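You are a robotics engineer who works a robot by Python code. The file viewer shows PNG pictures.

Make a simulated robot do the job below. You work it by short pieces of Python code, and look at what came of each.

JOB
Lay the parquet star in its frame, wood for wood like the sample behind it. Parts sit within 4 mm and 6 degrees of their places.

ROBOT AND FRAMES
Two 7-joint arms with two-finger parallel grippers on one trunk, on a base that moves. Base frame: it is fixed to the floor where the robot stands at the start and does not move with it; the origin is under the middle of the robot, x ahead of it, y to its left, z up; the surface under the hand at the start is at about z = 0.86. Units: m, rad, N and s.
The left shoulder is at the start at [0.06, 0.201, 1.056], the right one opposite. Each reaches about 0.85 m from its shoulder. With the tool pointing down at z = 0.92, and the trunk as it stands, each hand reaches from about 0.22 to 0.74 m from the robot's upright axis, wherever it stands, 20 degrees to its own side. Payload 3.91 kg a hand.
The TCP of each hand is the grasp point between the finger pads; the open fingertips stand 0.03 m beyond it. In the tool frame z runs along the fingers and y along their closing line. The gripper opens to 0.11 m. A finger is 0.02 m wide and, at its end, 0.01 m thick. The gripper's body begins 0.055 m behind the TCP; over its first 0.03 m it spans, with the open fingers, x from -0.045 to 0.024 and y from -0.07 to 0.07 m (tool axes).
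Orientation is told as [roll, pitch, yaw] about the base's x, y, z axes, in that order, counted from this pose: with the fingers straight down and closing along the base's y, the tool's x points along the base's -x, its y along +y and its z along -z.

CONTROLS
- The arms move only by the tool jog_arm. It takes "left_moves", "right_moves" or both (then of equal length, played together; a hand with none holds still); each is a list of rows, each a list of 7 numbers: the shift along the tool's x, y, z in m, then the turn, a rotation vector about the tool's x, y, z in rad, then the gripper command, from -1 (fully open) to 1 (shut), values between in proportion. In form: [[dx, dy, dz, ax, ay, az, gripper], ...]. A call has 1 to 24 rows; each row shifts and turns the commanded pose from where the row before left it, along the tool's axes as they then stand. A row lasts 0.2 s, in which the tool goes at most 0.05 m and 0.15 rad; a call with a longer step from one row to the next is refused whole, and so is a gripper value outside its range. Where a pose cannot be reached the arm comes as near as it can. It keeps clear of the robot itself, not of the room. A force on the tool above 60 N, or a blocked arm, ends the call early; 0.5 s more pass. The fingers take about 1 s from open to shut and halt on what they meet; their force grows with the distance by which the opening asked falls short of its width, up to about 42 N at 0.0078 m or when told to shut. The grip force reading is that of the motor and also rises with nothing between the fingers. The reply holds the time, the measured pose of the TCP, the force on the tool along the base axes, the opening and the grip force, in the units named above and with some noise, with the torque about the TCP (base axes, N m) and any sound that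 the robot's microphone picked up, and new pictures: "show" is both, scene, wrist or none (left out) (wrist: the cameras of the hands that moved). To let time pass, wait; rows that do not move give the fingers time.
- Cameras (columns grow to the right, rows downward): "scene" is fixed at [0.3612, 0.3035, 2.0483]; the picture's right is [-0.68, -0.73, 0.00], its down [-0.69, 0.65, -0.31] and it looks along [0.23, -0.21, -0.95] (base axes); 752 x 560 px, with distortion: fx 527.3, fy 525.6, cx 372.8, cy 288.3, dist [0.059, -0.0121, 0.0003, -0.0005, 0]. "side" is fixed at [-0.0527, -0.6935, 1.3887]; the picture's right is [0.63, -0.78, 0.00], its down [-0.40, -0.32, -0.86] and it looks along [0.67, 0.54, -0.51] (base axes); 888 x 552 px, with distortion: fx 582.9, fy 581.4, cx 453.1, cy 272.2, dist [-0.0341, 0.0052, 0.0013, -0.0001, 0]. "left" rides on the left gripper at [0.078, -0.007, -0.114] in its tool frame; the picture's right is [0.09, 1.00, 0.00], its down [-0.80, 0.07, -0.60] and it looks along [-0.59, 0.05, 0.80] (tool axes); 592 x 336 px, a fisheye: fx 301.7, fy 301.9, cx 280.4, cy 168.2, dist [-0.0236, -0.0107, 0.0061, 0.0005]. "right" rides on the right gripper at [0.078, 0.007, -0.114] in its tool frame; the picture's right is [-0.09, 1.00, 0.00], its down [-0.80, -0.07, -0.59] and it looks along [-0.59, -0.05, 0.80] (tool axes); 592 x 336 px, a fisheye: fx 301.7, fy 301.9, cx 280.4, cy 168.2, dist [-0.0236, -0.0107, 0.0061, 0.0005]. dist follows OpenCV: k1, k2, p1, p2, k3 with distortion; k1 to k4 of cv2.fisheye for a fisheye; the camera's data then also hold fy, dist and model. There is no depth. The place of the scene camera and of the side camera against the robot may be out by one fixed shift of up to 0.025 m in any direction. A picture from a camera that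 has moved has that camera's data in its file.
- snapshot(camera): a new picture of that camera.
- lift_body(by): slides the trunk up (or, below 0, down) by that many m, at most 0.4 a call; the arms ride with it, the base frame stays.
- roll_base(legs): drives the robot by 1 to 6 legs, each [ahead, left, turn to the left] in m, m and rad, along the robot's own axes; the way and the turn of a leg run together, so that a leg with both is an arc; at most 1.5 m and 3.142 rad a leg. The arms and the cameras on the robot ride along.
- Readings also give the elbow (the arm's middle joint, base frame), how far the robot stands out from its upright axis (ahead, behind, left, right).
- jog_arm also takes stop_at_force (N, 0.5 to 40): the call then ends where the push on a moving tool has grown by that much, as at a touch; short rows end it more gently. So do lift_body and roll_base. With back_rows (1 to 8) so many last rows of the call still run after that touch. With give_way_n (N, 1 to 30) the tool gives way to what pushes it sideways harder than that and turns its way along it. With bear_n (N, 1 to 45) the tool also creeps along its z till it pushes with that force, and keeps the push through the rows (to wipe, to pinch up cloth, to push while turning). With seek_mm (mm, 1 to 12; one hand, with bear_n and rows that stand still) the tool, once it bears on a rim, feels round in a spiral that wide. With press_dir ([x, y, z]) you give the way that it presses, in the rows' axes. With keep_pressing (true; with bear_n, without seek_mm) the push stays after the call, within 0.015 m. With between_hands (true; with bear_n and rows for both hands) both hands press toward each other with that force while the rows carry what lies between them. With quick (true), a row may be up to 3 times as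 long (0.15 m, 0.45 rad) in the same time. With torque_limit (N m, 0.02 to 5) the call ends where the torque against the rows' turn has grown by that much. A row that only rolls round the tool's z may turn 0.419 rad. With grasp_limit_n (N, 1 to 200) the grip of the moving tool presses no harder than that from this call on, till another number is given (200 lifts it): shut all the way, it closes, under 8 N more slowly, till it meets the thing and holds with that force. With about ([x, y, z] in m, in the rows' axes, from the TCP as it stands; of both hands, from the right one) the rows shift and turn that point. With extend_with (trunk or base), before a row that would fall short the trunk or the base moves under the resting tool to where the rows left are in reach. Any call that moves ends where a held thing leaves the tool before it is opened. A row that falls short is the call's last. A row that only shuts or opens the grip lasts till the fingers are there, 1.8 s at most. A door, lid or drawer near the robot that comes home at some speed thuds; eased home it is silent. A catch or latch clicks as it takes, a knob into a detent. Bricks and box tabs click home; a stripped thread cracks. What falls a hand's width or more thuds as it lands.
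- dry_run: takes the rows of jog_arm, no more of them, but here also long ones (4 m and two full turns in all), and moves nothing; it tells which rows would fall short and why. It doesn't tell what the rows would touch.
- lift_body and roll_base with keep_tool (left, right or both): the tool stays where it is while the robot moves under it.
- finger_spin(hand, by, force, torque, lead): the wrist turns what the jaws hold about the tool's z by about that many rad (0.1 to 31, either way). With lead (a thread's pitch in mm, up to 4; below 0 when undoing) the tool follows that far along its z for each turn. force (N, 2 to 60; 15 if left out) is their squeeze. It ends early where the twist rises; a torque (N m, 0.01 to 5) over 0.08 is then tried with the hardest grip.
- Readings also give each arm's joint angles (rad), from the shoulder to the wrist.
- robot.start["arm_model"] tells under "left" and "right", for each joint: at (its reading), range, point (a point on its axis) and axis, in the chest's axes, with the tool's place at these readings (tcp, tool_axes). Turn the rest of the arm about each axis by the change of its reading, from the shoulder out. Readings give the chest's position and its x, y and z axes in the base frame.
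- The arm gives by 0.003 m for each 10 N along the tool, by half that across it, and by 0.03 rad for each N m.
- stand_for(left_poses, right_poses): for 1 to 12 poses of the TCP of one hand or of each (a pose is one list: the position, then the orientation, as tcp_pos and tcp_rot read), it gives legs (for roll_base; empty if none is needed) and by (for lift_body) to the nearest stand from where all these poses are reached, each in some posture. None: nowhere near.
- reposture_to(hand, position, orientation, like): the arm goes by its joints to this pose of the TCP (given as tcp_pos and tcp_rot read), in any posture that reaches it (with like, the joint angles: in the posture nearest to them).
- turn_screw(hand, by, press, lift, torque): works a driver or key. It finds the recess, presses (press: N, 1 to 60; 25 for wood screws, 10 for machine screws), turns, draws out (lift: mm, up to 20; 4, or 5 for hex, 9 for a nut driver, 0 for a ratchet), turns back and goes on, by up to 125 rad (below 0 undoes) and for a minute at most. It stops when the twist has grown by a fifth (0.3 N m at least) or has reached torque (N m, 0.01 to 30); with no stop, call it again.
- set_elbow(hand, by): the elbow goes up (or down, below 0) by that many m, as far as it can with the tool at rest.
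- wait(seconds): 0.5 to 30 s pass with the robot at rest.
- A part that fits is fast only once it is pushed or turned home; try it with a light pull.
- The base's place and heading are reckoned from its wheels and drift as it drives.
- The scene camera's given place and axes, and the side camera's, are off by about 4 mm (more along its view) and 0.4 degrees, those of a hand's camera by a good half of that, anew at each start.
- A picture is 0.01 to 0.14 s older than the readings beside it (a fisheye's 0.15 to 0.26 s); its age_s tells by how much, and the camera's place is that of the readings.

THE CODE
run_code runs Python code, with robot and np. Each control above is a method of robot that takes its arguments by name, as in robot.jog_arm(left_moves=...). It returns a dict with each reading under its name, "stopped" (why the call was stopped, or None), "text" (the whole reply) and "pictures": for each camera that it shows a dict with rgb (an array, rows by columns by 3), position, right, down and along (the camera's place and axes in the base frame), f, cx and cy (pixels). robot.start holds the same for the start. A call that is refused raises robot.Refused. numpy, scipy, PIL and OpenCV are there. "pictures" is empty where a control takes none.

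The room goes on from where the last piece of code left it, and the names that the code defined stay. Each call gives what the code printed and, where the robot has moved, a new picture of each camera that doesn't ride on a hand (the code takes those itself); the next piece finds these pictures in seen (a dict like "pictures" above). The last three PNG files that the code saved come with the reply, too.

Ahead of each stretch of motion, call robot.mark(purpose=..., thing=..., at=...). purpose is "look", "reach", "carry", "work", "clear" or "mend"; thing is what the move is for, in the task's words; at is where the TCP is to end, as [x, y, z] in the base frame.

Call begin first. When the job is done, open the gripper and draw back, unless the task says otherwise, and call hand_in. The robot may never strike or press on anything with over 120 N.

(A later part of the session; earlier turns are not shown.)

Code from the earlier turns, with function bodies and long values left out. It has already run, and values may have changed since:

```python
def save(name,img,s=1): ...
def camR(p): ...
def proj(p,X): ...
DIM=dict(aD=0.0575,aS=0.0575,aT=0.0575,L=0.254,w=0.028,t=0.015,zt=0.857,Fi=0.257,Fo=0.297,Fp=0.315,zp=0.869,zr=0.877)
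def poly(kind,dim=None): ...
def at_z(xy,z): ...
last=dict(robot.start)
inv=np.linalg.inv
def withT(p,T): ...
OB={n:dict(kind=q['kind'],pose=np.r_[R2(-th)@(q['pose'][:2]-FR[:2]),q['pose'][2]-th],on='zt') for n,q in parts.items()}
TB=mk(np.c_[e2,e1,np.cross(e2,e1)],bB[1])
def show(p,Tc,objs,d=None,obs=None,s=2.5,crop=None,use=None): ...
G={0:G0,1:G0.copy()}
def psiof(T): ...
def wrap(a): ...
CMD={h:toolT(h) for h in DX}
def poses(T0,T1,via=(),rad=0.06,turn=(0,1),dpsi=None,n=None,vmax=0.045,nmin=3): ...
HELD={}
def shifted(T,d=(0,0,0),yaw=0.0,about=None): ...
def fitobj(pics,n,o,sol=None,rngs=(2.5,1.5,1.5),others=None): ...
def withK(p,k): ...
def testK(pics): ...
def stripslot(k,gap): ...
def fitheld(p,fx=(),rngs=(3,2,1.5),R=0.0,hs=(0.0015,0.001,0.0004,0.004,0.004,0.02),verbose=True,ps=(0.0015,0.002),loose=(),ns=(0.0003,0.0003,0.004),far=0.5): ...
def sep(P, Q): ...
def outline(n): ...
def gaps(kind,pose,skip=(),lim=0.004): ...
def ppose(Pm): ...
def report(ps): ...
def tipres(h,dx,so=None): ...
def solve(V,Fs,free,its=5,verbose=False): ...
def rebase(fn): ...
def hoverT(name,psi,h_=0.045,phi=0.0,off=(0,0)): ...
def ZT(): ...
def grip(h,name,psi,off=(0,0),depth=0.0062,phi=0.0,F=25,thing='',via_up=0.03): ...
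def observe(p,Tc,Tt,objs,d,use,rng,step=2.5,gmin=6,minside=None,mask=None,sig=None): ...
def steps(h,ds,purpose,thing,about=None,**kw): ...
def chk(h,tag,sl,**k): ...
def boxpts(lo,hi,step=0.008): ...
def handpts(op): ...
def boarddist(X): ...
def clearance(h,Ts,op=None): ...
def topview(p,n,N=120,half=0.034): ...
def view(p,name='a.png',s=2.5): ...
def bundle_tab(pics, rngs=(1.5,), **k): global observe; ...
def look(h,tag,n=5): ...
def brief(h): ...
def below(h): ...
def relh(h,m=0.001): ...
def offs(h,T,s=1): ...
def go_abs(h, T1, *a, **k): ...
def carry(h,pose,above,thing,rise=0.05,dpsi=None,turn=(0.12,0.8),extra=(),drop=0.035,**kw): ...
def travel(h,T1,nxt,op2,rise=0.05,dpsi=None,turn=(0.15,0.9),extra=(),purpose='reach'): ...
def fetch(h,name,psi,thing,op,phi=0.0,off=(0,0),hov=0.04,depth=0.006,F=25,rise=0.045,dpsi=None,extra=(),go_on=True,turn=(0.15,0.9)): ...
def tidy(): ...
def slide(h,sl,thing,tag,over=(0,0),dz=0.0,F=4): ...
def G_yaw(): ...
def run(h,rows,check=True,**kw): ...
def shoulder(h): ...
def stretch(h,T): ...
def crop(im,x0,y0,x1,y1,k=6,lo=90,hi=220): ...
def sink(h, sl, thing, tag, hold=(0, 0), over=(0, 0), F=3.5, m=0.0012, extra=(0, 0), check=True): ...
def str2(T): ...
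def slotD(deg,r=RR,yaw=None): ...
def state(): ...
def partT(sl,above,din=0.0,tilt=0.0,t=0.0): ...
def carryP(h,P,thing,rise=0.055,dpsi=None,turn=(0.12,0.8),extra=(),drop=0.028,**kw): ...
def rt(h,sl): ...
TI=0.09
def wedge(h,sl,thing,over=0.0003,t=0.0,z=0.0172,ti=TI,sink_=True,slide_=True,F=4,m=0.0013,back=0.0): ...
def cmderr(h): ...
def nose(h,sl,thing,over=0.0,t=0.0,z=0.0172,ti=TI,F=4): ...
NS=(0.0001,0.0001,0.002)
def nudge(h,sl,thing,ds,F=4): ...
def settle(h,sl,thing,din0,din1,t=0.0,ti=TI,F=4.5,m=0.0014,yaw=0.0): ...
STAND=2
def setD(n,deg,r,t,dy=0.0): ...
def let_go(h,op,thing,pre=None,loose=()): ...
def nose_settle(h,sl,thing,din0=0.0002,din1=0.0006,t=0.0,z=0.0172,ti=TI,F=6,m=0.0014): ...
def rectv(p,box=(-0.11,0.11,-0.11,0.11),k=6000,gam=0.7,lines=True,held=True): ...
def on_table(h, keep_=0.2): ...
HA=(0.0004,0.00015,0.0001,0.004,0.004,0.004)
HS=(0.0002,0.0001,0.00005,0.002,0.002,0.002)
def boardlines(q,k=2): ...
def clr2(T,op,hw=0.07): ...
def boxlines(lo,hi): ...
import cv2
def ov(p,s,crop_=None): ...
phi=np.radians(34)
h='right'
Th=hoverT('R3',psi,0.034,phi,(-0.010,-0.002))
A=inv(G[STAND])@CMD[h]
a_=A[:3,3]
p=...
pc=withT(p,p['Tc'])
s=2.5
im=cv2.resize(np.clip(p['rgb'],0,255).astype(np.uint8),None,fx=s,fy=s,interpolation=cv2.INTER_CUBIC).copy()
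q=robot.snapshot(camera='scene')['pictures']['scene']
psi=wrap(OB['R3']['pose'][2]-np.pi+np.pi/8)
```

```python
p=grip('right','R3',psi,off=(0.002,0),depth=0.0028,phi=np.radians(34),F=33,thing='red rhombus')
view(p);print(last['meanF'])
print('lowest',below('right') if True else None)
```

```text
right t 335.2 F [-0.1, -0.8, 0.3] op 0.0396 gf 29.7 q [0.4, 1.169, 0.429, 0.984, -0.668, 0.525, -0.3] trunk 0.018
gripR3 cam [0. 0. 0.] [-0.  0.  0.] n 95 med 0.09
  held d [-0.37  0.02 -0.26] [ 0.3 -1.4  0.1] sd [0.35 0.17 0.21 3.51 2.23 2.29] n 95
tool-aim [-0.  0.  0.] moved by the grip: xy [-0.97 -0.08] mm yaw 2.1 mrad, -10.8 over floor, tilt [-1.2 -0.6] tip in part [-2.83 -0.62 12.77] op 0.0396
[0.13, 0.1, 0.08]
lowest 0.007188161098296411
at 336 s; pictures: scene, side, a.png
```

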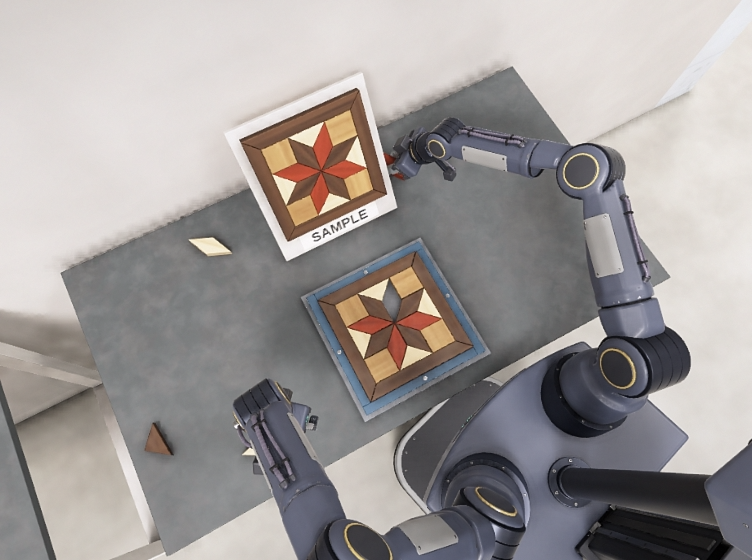

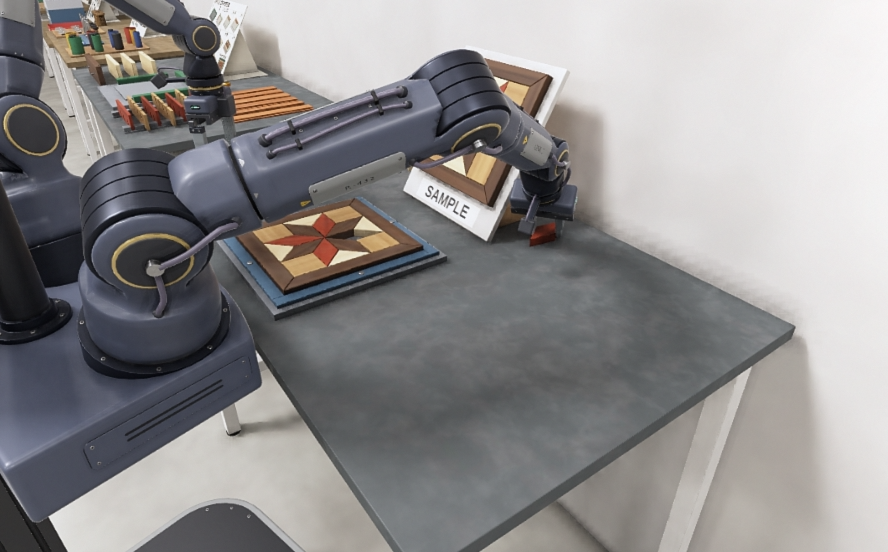

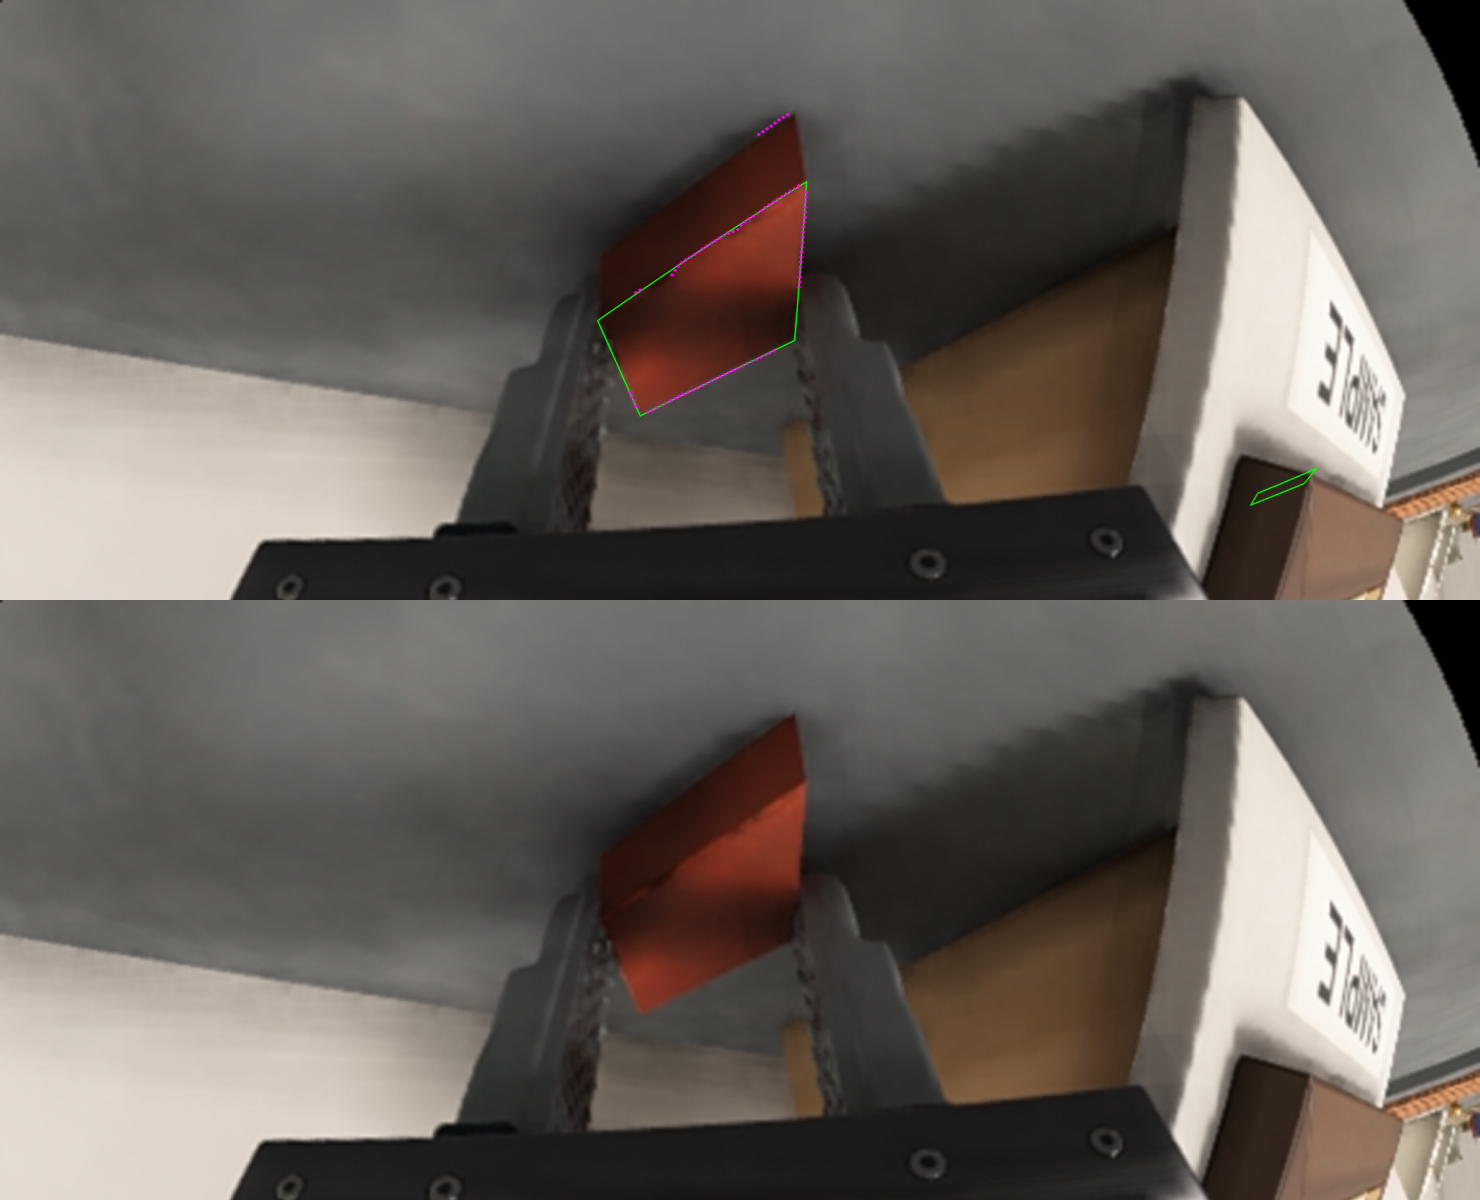

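```python
on_table('right');h='right'
sl=slotD(337.5,yaw=157.5);P=partT(sl,0.0208,0.010,TI);T1=P@inv(HELD[h]['H'])
print(np.degrees(psiof(T1)),T1[:3,3].round(3),stretch(h,T1))
A=inv(G[STAND])@CMD[h];a_=A[:3,3];B=offs(h,T1,-1);b_=B[:3,3];print(a_.round(3),b_.round(3))
z=max(a_[2]+0.055,b_[2]+0.028)
via=[[a_[0]-0.004,a_[1]-0.008,a_[2]+0.03],[a_[0]-0.05,a_[1]-0.035,z],[0.20,-0.21,z],[b_[0],b_[1],z]]
pk=dict(via=via,rad=[0.02,0.04,0.07,0.02],turn=(0.3,0.82),vmax=0.036)
Ts=poses(A,B,**pk)
print(len(Ts),(clearance(h,Ts)*1e3).round(0))
H=HELD[h]['H'];pl=at_z(poly('D'),0)
for T in Ts:
    Pm=T@H;X=pl@Pm[:3,:3].T+Pm[:3,3];print(Pm[:2,3].round(3),round((X[:,2].min()-DIM['zp'])*1e3,1),end=' | ')
print(gaps('D',sl))
for r_ in (0.0553,0.056,0.0565):
  for t_ in (-0.0006,-0.0003,0,0.0003):
    s_=slotD(337.5,r=r_,yaw=157.5);a=np.radians(337.5);s_[:2]+=t_*np.array([-np.sin(a),np.cos(a)]);print(r_,t_,gaps('D',s_))
```

```text
held [ 9.23  0.48 39.59]
-0.20505484910467892 [ 0.031 -0.019  0.933] 0.3687831600265051
[ 0.357 -0.199  0.897] [ 0.031 -0.019  0.933]
19 [ 10.  11.  15.  29.  37.  42.  47.  49.  43.  48.  63.  82. 103. 124. 146. 163. 168. 167. 167.]
[ 0.368 -0.191] -13.4 | [ 0.368 -0.192] -9.7 | [ 0.366 -0.195] 1.3 | [ 0.359 -0.201] 17.8 | [ 0.341 -0.213] 33.7 | [ 0.311 -0.22 ] 46.4 | [ 0.277 -0.216] 49.7 | [ 0.243 -0.208] 49.5 | [ 0.213 -0.192] 48.7 | [ 0.186 -0.172] 47.9 | [ 0.162 -0.148] 47.0 | [ 0.138 -0.123] 46.2 | [ 0.115 -0.098] 45.4 | [ 0.092 -0.073] 44.6 | [ 0.069 -0.048] 44.2 | [ 0.052 -0.028] 43.5 | [ 0.043 -0.018] 31.4 | [ 0.042 -0.017] 19.9 | [ 0.042 -0.017] 16.1 | {'B1p': 0.36, 'S2p': 0.33, 'T2p': 0.6, 'K2p': 2.06, 'K1p': 2.37, 'R1p': 2.24, 'K4p': 2.54, 'K3p': 2.07, 'R2p': 2.46, 'R4p': 1.4}
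0.0553 -0.0006 {'B1p': 0.59, 'S2p': -0.23, 'T2p': 1.15, 'K2p': 2.62, 'K1p': 2.15, 'R1p': 2.47, 'K4p': 2.77, 'K3p': 1.52, 'R2p': 2.23, 'R4p': 1.76}
0.0553 -0.0003 {'B1p': 0.47, 'S2p': 0.05, 'T2p': 0.88, 'K2p': 2.34, 'K1p': 2.26, 'R1p': 2.35, 'K4p': 2.66, 'K3p': 1.79, 'R2p': 2.34, 'R4p': 1.48}
0.0553 0 {'B1p': 0.36, 'S2p': 0.33, 'T2p': 0.6, 'K2p': 2.06, 'K1p': 2.37, 'R1p': 2.24, 'K4p': 2.54, 'K3p': 2.07, 'R2p': 2.46, 'R4p': 1.4}
0.0553 0.0003 {'B1p': 0.24, 'S2p': 0.61, 'T2p': 0.32, 'K2p': 1.78, 'K1p': 2.49, 'R1p': 2.12, 'K4p': 2.43, 'K3p': 2.35, 'R2p': 2.58, 'R4p': 1.67}
0.056 -0.0006 {'B1p': -0.06, 'S2p': -0.49, 'T2p': 0.88, 'K2p': 2.88, 'K1p': 2.8, 'R1p': 3.12, 'K4p': 3.42, 'K3p': 1.78, 'R2p': 2.87, 'R4p': 2.03}
0.056 -0.0003 {'B1p': -0.17, 'S2p': -0.22, 'T2p': 0.61, 'K2p': 2.61, 'K1p': 2.91, 'R1p': 3.0, 'K4p': 3.31, 'K3p': 2.06, 'R2p': 2.99, 'R4p': 1.75}
0.056 0 {'B1p': -0.29, 'S2p': 0.06, 'T2p': 0.33, 'K2p': 2.33, 'K1p': 3.02, 'R1p': 2.89, 'K4p': 3.19, 'K3p': 2.34, 'R2p': 3.11, 'R4p': 1.67}
0.056 0.0003 {'B1p': -0.4, 'S2p': 0.34, 'T2p': 0.05, 'K2p': 2.05, 'K1p': 3.14, 'R1p': 2.77, 'K4p': 3.08, 'K3p': 2.62, 'R2p': 3.22, 'R4p': 1.94}
0.0565 -0.0006 {'B1p': -0.52, 'S2p': -0.69, 'T2p': 0.69, 'K2p': 3.07, 'K1p': 3.26, 'R1p': 3.58, 'K4p': 3.88, 'K3p': 1.97, 'R2p': 3.33, 'R4p': 2.22}
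0.0565 -0.0003 {'B1p': -0.64, 'S2p': -0.41, 'T2p': 0.42, 'K2p': 2.8, 'K1p': 3.37, 'R1p': 3.46, 'K4p': 3.77, 'K3p': 2.25, 'R2p': 3.45, 'R4p': 1.94}
0.0565 0 {'B1p': -0.75, 'S2p': -0.13, 'T2p': 0.14, 'K2p': 2.52, 'K1p': 3.49, 'R1p': 3.35, 'K4p': 3.65, 'K3p': 2.53, 'R2p': 3.57, 'R4p': 1.86}
0.0565 0.0003 {'B1p': -0.87, 'S2p': 0.15, 'T2p': -0.14, 'K2p': 2.24, 'K1p': 3.6, 'R1p': 3.23, 'K4p': 3.54, 'K3p': 2.81, 'R2p': 3.68, 'R4p': 2.13}
at 336 s; pictures: none, as the robot has not moved
```

```python
P=partT(sl,0.0215,0.006,TI);T1=P@inv(HELD[h]['H']);B=offs(h,T1,-1);b_=B[:3,3]
via=[[a_[0]-0.004,a_[1]-0.008,a_[2]+0.03],[a_[0]-0.05,a_[1]-0.035,z],[0.20,-0.21,z],[b_[0],b_[1],z]]
r=go_abs(h,T1,'carry','red rhombus',via=via,rad=[0.02,0.04,0.07,0.02],turn=(0.3,0.82),vmax=0.036)
p=chk('right','R3a',sl,fx=False,R=0.005,hs=HA,ns=NS);rt('right',sl);view(p)
```

```text
right t 340.2 F [0.2, 0.0, -0.7] op 0.0396 gf 30.0 q [-1.133, 1.08, -0.735, 1.93, -0.141, 0.173, 1.082] trunk 0.018
R3a cam [-1.3  0.2  0.6] [ 2.2 -1.   2. ] n 1822 med 0.32
  moved {'B2p': [0.0, -0.1, -2.5], 'T1p': [0.1, -0.2, 1.9], 'R1p': [0.1, -0.1, 1.5], 'R2p': [-0.3, 0.1, 2.5], 'R4p': [-0.0, 0.1, 2.2]}
  held d [ 0.18 -0.03 -0.  ] [-0.7 -1.8  0.2] sd [0.12 0.08 0.08 3.48 2.37 2.1 ] n 102
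xy [-3.87  2.4 ] mm yaw 3.1 mrad, 22.3 over floor, tilt [ 85.7 -35.7]
  gaps {'S2p': 2.9, 'T2p': 1.51, 'K2p': -0.38, 'K1p': -0.89, 'R1p': -0.51, 'K4p': 0.36, 'K3p': 1.07, 'R2p': 0.94, 'R4p': -0.01} tool-aim [2.   0.06 0.98] [0.9 4.4 2.9] tq [-0.04, -0.02, 0.03]
  out -4.50 side 0.73 mm, yaw 3.1, over floor 22.3, tilt out 93 side -0 F(out,side,z) [-0.  -0.3] 0.0
at 341 s; pictures: scene, side, a.png
```

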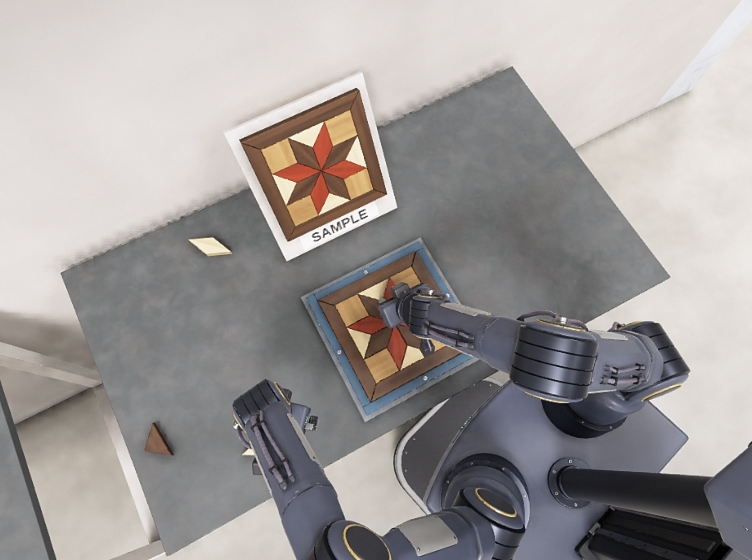

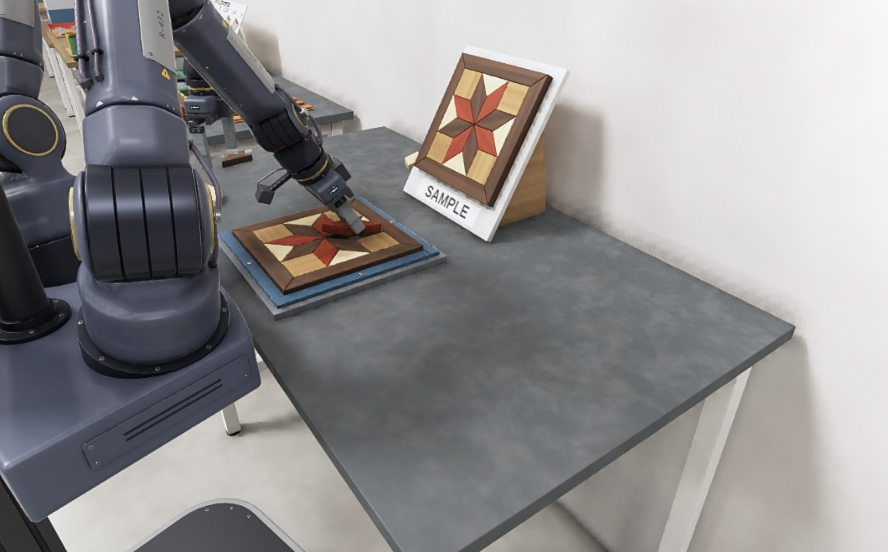

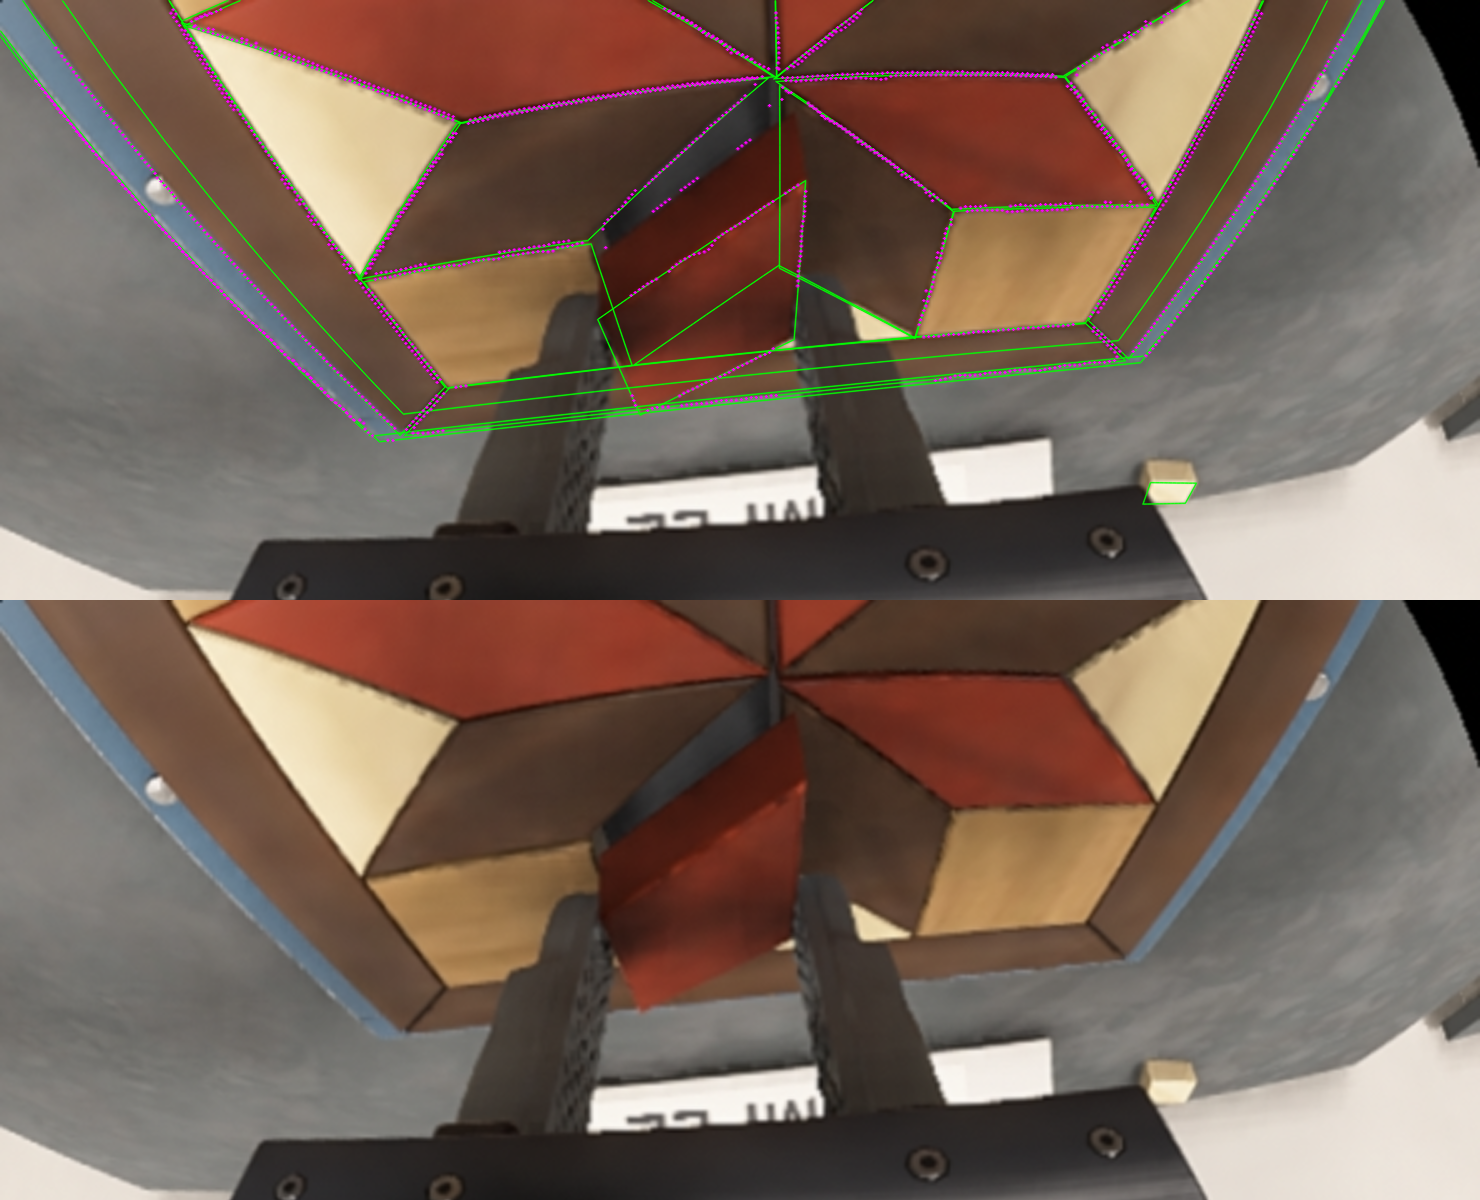

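```python
r=nose('right',sl,'red rhombus',over=-0.0007,t=-0.0001,z=0.0175)
p=chk('right','R3b',sl,fx=False,hs=HS,ns=NS);rt('right',sl);view(p)
```

```text
right t 342.1 F [0.5, -0.3, -0.4] op 0.0396 gf 29.9 q [-1.114, 1.093, -0.731, 1.927, -0.143, 0.154, 1.077] trunk 0.018
R3b cam [-0.7  0.7 -1.2] [ 1.  -1.7  1.3] n 1846 med 0.23
  moved {'R2p': [-0.2, 0.1, 0.7]}
  held d [-0.01  0.01 -0.  ] [ 0.  -0.2  0. ] sd [0.08 0.06 0.05 1.9  1.58 1.51] n 97
xy [-0.08  0.06] mm yaw 3.3 mrad, 16.9 over floor, tilt [ 85.4 -35. ]
  gaps {'B1p': 0.44, 'S2p': 0.62, 'T2p': 0.47, 'K2p': 1.9, 'K1p': 2.2, 'R1p': 1.83, 'K4p': 2.81, 'K3p': 2.09, 'R2p': 3.01, 'R4p': 1.64} tool-aim [ 0.7  -0.2  -0.57] [0.9 2.4 3.3] tq [0.01, -0.01, -0.01]
  out -0.10 side 0.02 mm, yaw 3.3, over floor 16.9, tilt out 92 side 0 F(out,side,z) [0. 0.] -0.12
at 343 s; pictures: scene, side, a.png
```

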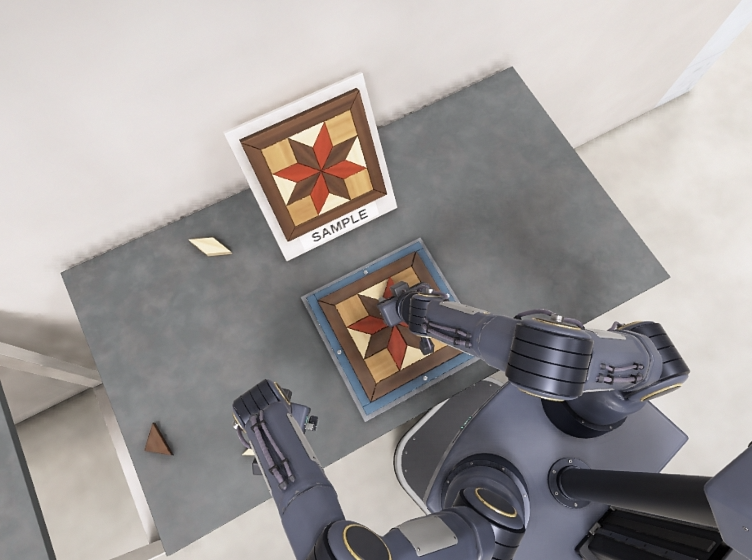

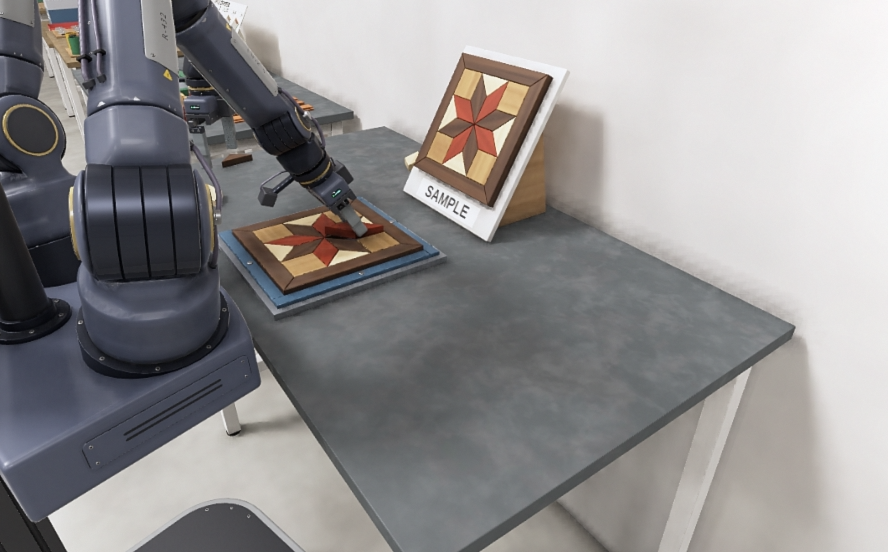

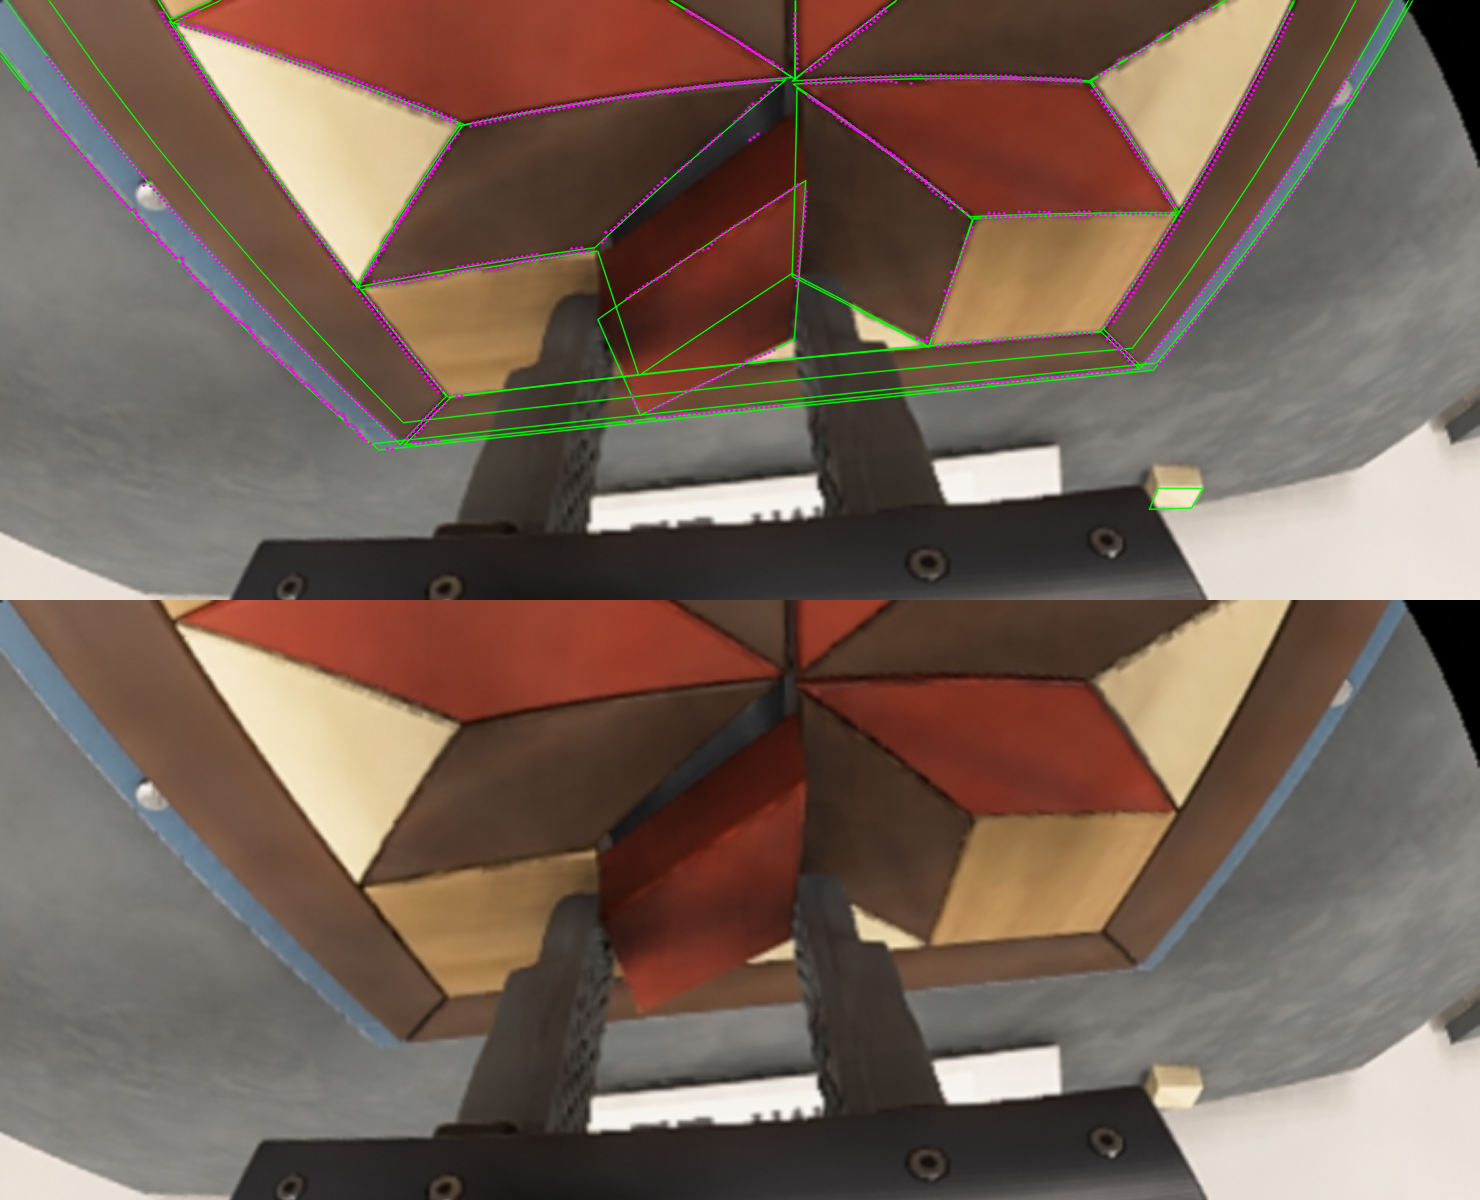

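```python
print(relh('right',0.0014))
r=settle('right',sl,'red rhombus',0.0003,0.0011,t=0.0,F=5)
p=chk('right','R3c',sl,fx=False,hs=HS,ns=NS);rt('right',sl);view(p);print(r['stopped'])
```

```text
0.009772701563802808
right t 344.5 F [0.8, 0.7, -0.1] op 0.0396 gf 30.1 q [-1.236, 1.22, -0.815, 1.946, -0.098, 0.099, 1.152] trunk 0.018
R3c cam [-1.8  0.5 -0.8] [-0.2 -0.5  0.2] n 1764 med 0.31
  moved {'S3p': [0.2, -0.1, -0.4], 'T1p': [-0.2, -0.0, -1.0], 'R2p': [0.0, -0.0, 2.7], 'R4p': [-0.1, 0.2, 1.9]}
  held d [ 0.01 -0.02  0.  ] [-0.4 -0.1 -0. ] sd [0.09 0.06 0.05 1.89 1.59 1.51] n 96
xy [-1.11  0.29] mm yaw -5.5 mrad, 9.6 over floor, tilt [-9.9  2.7]
  gaps {'B1p': 1.71, 'S2p': 0.52, 'T2p': 1.48, 'K2p': 1.27, 'K1p': 1.36, 'R1p': 1.12, 'K4p': 1.77, 'K3p': 1.51, 'R2p': 2.25, 'R4p': 1.21} tool-aim [-0.46  0.09 -0.33] [-3.  -9.8 -5.8] tq [0.01, -0.02, 0.01]
  out -1.14 side -0.15 mm, yaw -5.5, over floor 9.6, tilt out -10 side -1 F(out,side,z) [0.4 0.4] -0.4
None
at 345 s; pictures: scene, side, a.png
```

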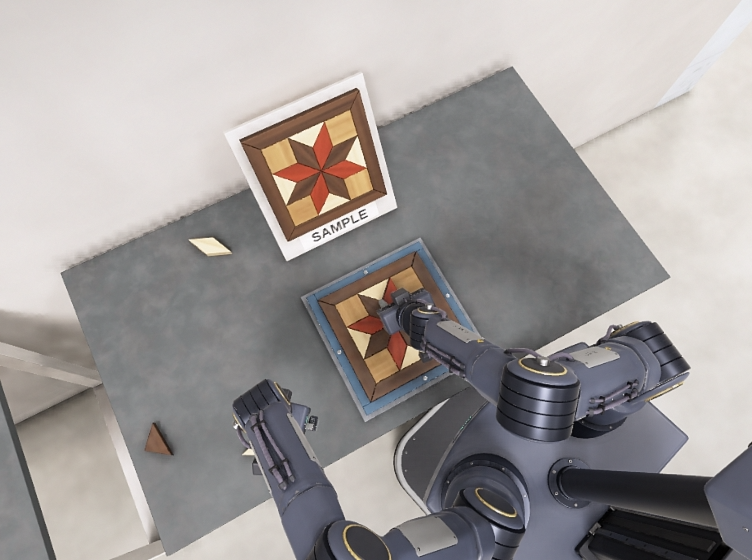

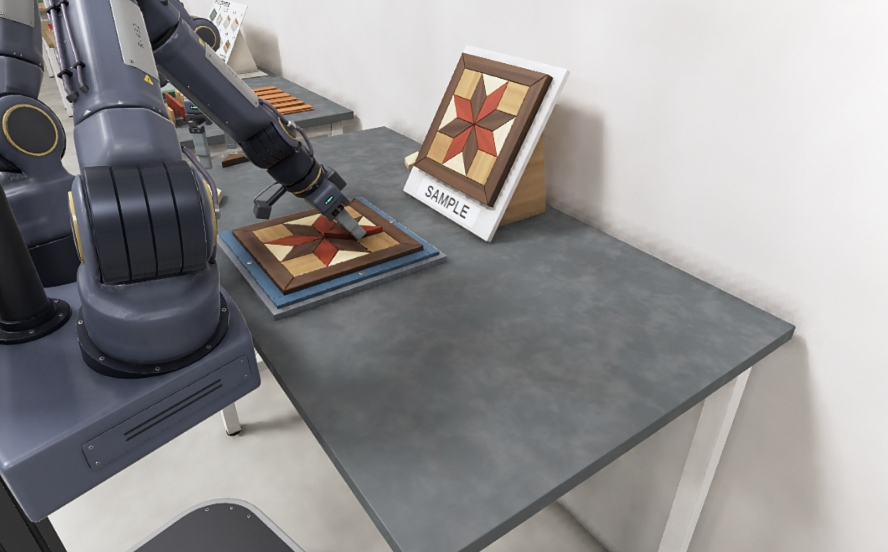

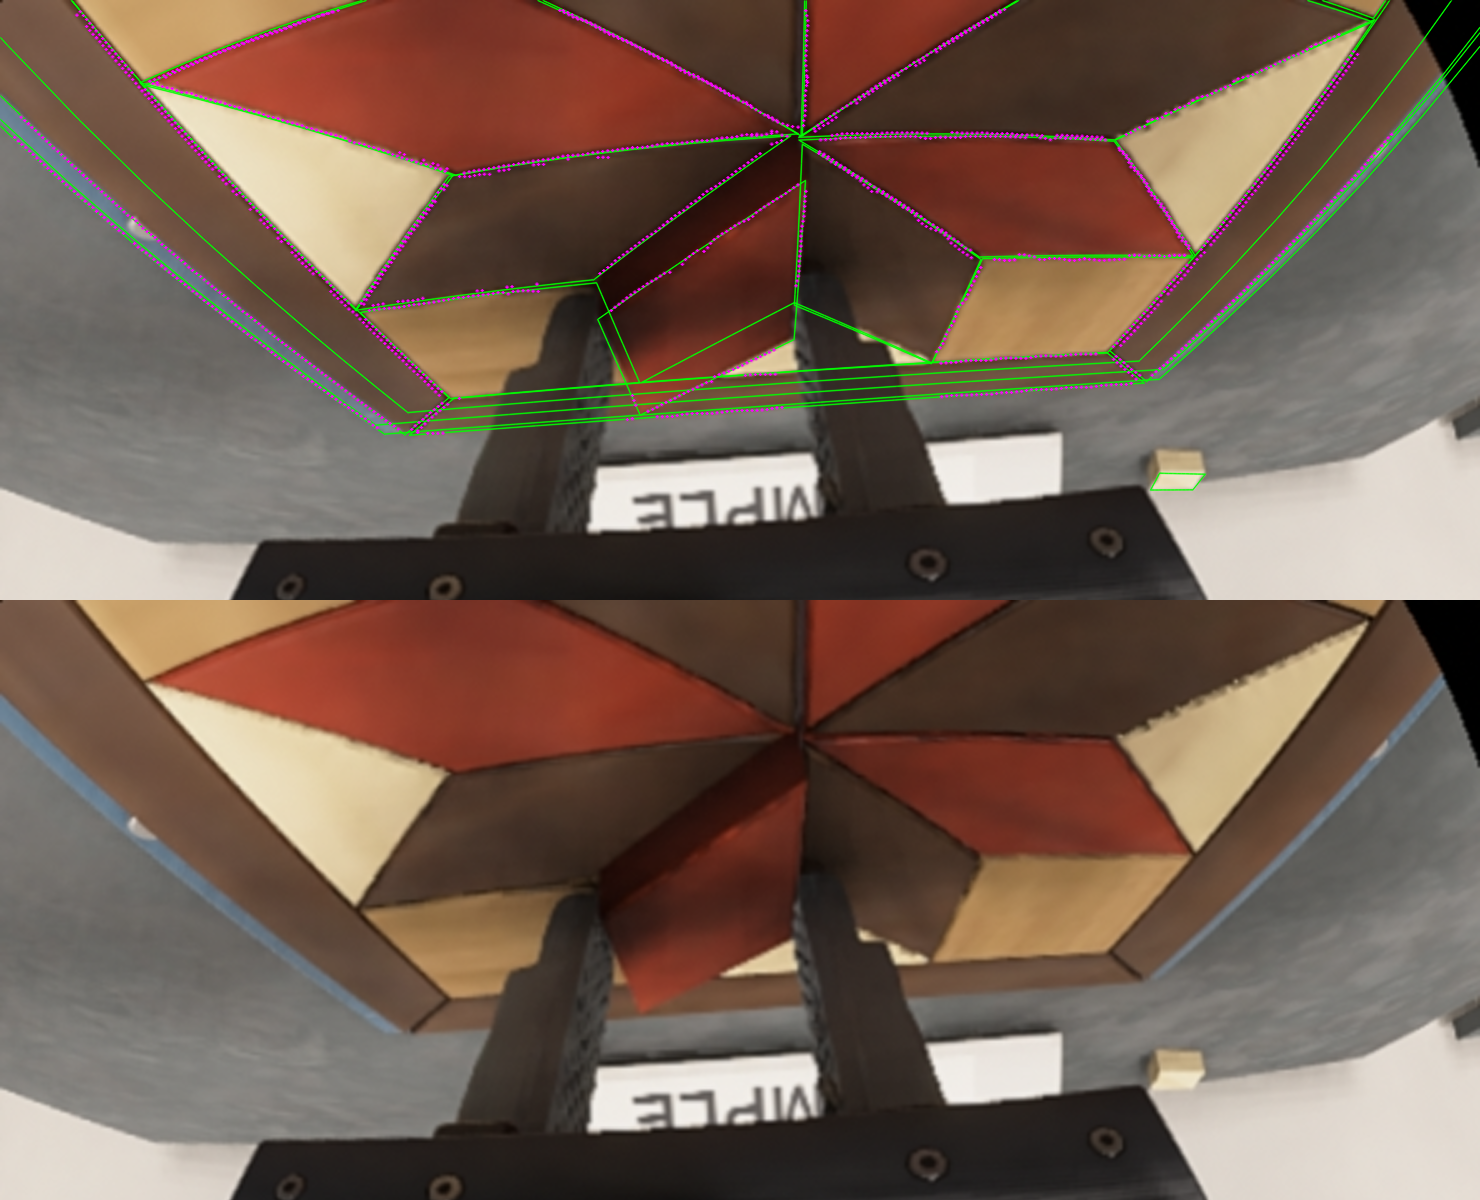

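```python
p=let_go('right',0.049,'red rhombus')
state();view(p);print(last['meanF'])
```

```text
right t 346.0 F [-0.2, 0.2, 0.2] op 0.0488 gf 0.1 q [-1.234, 1.22, -0.815, 1.948, -0.098, 0.101, 1.152] trunk 0.018
relR3p cam [-0.2 -0.3 -0.2] [-1.   1.1 -0.5] n 1844 med 0.3
  moved {'S2p': [0.0, -0.1, -0.0], 'S3p': [0.2, -0.1, 0.1], 'T1p': [-0.2, -0.0, -0.7], 'R3p': [-1.1, -0.1, 0.9]}
S2p 71.47 -71.15 yaw 3.3 {'B4p': 0.43, 'B1p': 0.27, 'T2p': 2.0, 'T1p': 2.56, 'K3p': 1.65, 'R3p': 0.61}
S4p -71.16 71.06 yaw -13.2 {'B3p': 0.08, 'B2p': 0.76, 'T3p': 1.3, 'K1p': 1.19, 'T4p': 2.38, 'R4p': 0.16}
S3p -70.72 -71.38 yaw -4.3 {'B4p': 0.3, 'B3p': 0.85, 'T1p': 0.73, 'T4p': 1.18, 'K4p': 1.46, 'R2p': 0.14}
S1p 71.77 71.49 yaw -1.3 {'B2p': 0.24, 'B1p': 0.05, 'T2p': 1.39, 'T3p': 2.17, 'K2p': 0.6, 'R1p': 1.23}
T2p 79.78 0.64 yaw -6.9 {'B1p': 0.35, 'S2p': 2.0, 'S1p': 1.39, 'K2p': -0.16, 'R3p': 2.35}
T1p -0.56 -79.80 yaw -0.3 {'B4p': 0.43, 'S2p': 2.56, 'S3p': 0.73, 'K3p': 0.3, 'R2p': 0.07}
T3p 0.17 79.54 yaw 4.6 {'B2p': 0.68, 'S4p': 1.3, 'S1p': 2.17, 'K1p': 0.24, 'R1p': 0.94}
K2p slot 22.5 r 55.95 t 0.13 yaw 0.9 {'B1p': -0.04, 'S1p': 0.6, 'T2p': -0.16, 'K1p': 2.95, 'R1p': 0.93, 'K4p': 2.0, 'R2p': 3.93, 'R4p': 2.73, 'R3p': 1.5}
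K1p slot 112.5 r 54.23 t -0.20 yaw -5.0 {'B2p': 1.5, 'S4p': 1.19, 'T3p': 0.24, 'K2p': 2.95, 'R1p': 1.03, 'K4p': 1.0, 'K3p': 2.01, 'R2p': 1.8, 'R4p': 0.51, 'R3p': 1.28}
R1p slot 67.5 r 54.36 t -0.46 yaw 0.6 {'B2p': 1.51, 'S1p': 1.23, 'T3p': 0.94, 'K2p': 0.93, 'K1p': 1.03, 'K4p': 2.09, 'K3p': 2.93, 'R2p': 2.33, 'R4p': 2.18, 'R3p': 1.24}
T4p -79.66 -0.50 yaw 0.4 {'B3p': 0.51, 'S4p': 2.38, 'S3p': 1.18, 'K4p': 0.03, 'R4p': 1.1}
K4p slot -157.5 r 54.23 t -0.46 yaw 4.2 {'B3p': 1.2, 'S3p': 1.46, 'K2p': 2.0, 'K1p': 1.0, 'R1p': 2.09, 'T4p': 0.03, 'K3p': 2.21, 'R2p': 0.5, 'R4p': 0.78, 'R3p': 1.12}
K3p slot -67.5 r 54.95 t -0.75 yaw 6.4 {'B4p': 0.48, 'S2p': 1.65, 'T1p': 0.3, 'K1p': 2.01, 'R1p': 2.93, 'K4p': 2.21, 'R2p': 0.63, 'R4p': 3.05, 'R3p': 0.62}
R2p slot -112.5 r 54.38 t -0.30 yaw 13.9 {'B4p': 1.13, 'S3p': 0.14, 'T1p': 0.07, 'K2p': 3.93, 'K1p': 1.8, 'R1p': 2.33, 'K4p': 0.5, 'K3p': 0.63, 'R4p': 1.71, 'R3p': 1.18}
R4p slot 157.5 r 54.80 t -0.29 yaw 3.1 {'B3p': 0.77, 'S4p': 0.16, 'K2p': 2.73, 'K1p': 0.51, 'R1p': 2.18, 'T4p': 1.1, 'K4p': 0.78, 'K3p': 3.05, 'R2p': 1.71, 'R3p': 1.39}
R3p slot -22.5 r 53.14 t -0.67 yaw -4.7 {'B1p': 2.83, 'S2p': 0.61, 'T2p': 2.35, 'K2p': 1.5, 'K1p': 1.28, 'R1p': 1.24, 'K4p': 1.12, 'K3p': 0.62, 'R2p': 1.18, 'R4p': 1.39}
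[0.12, -0.24, 0.17]
at 347 s; pictures: scene, side, a.png
```

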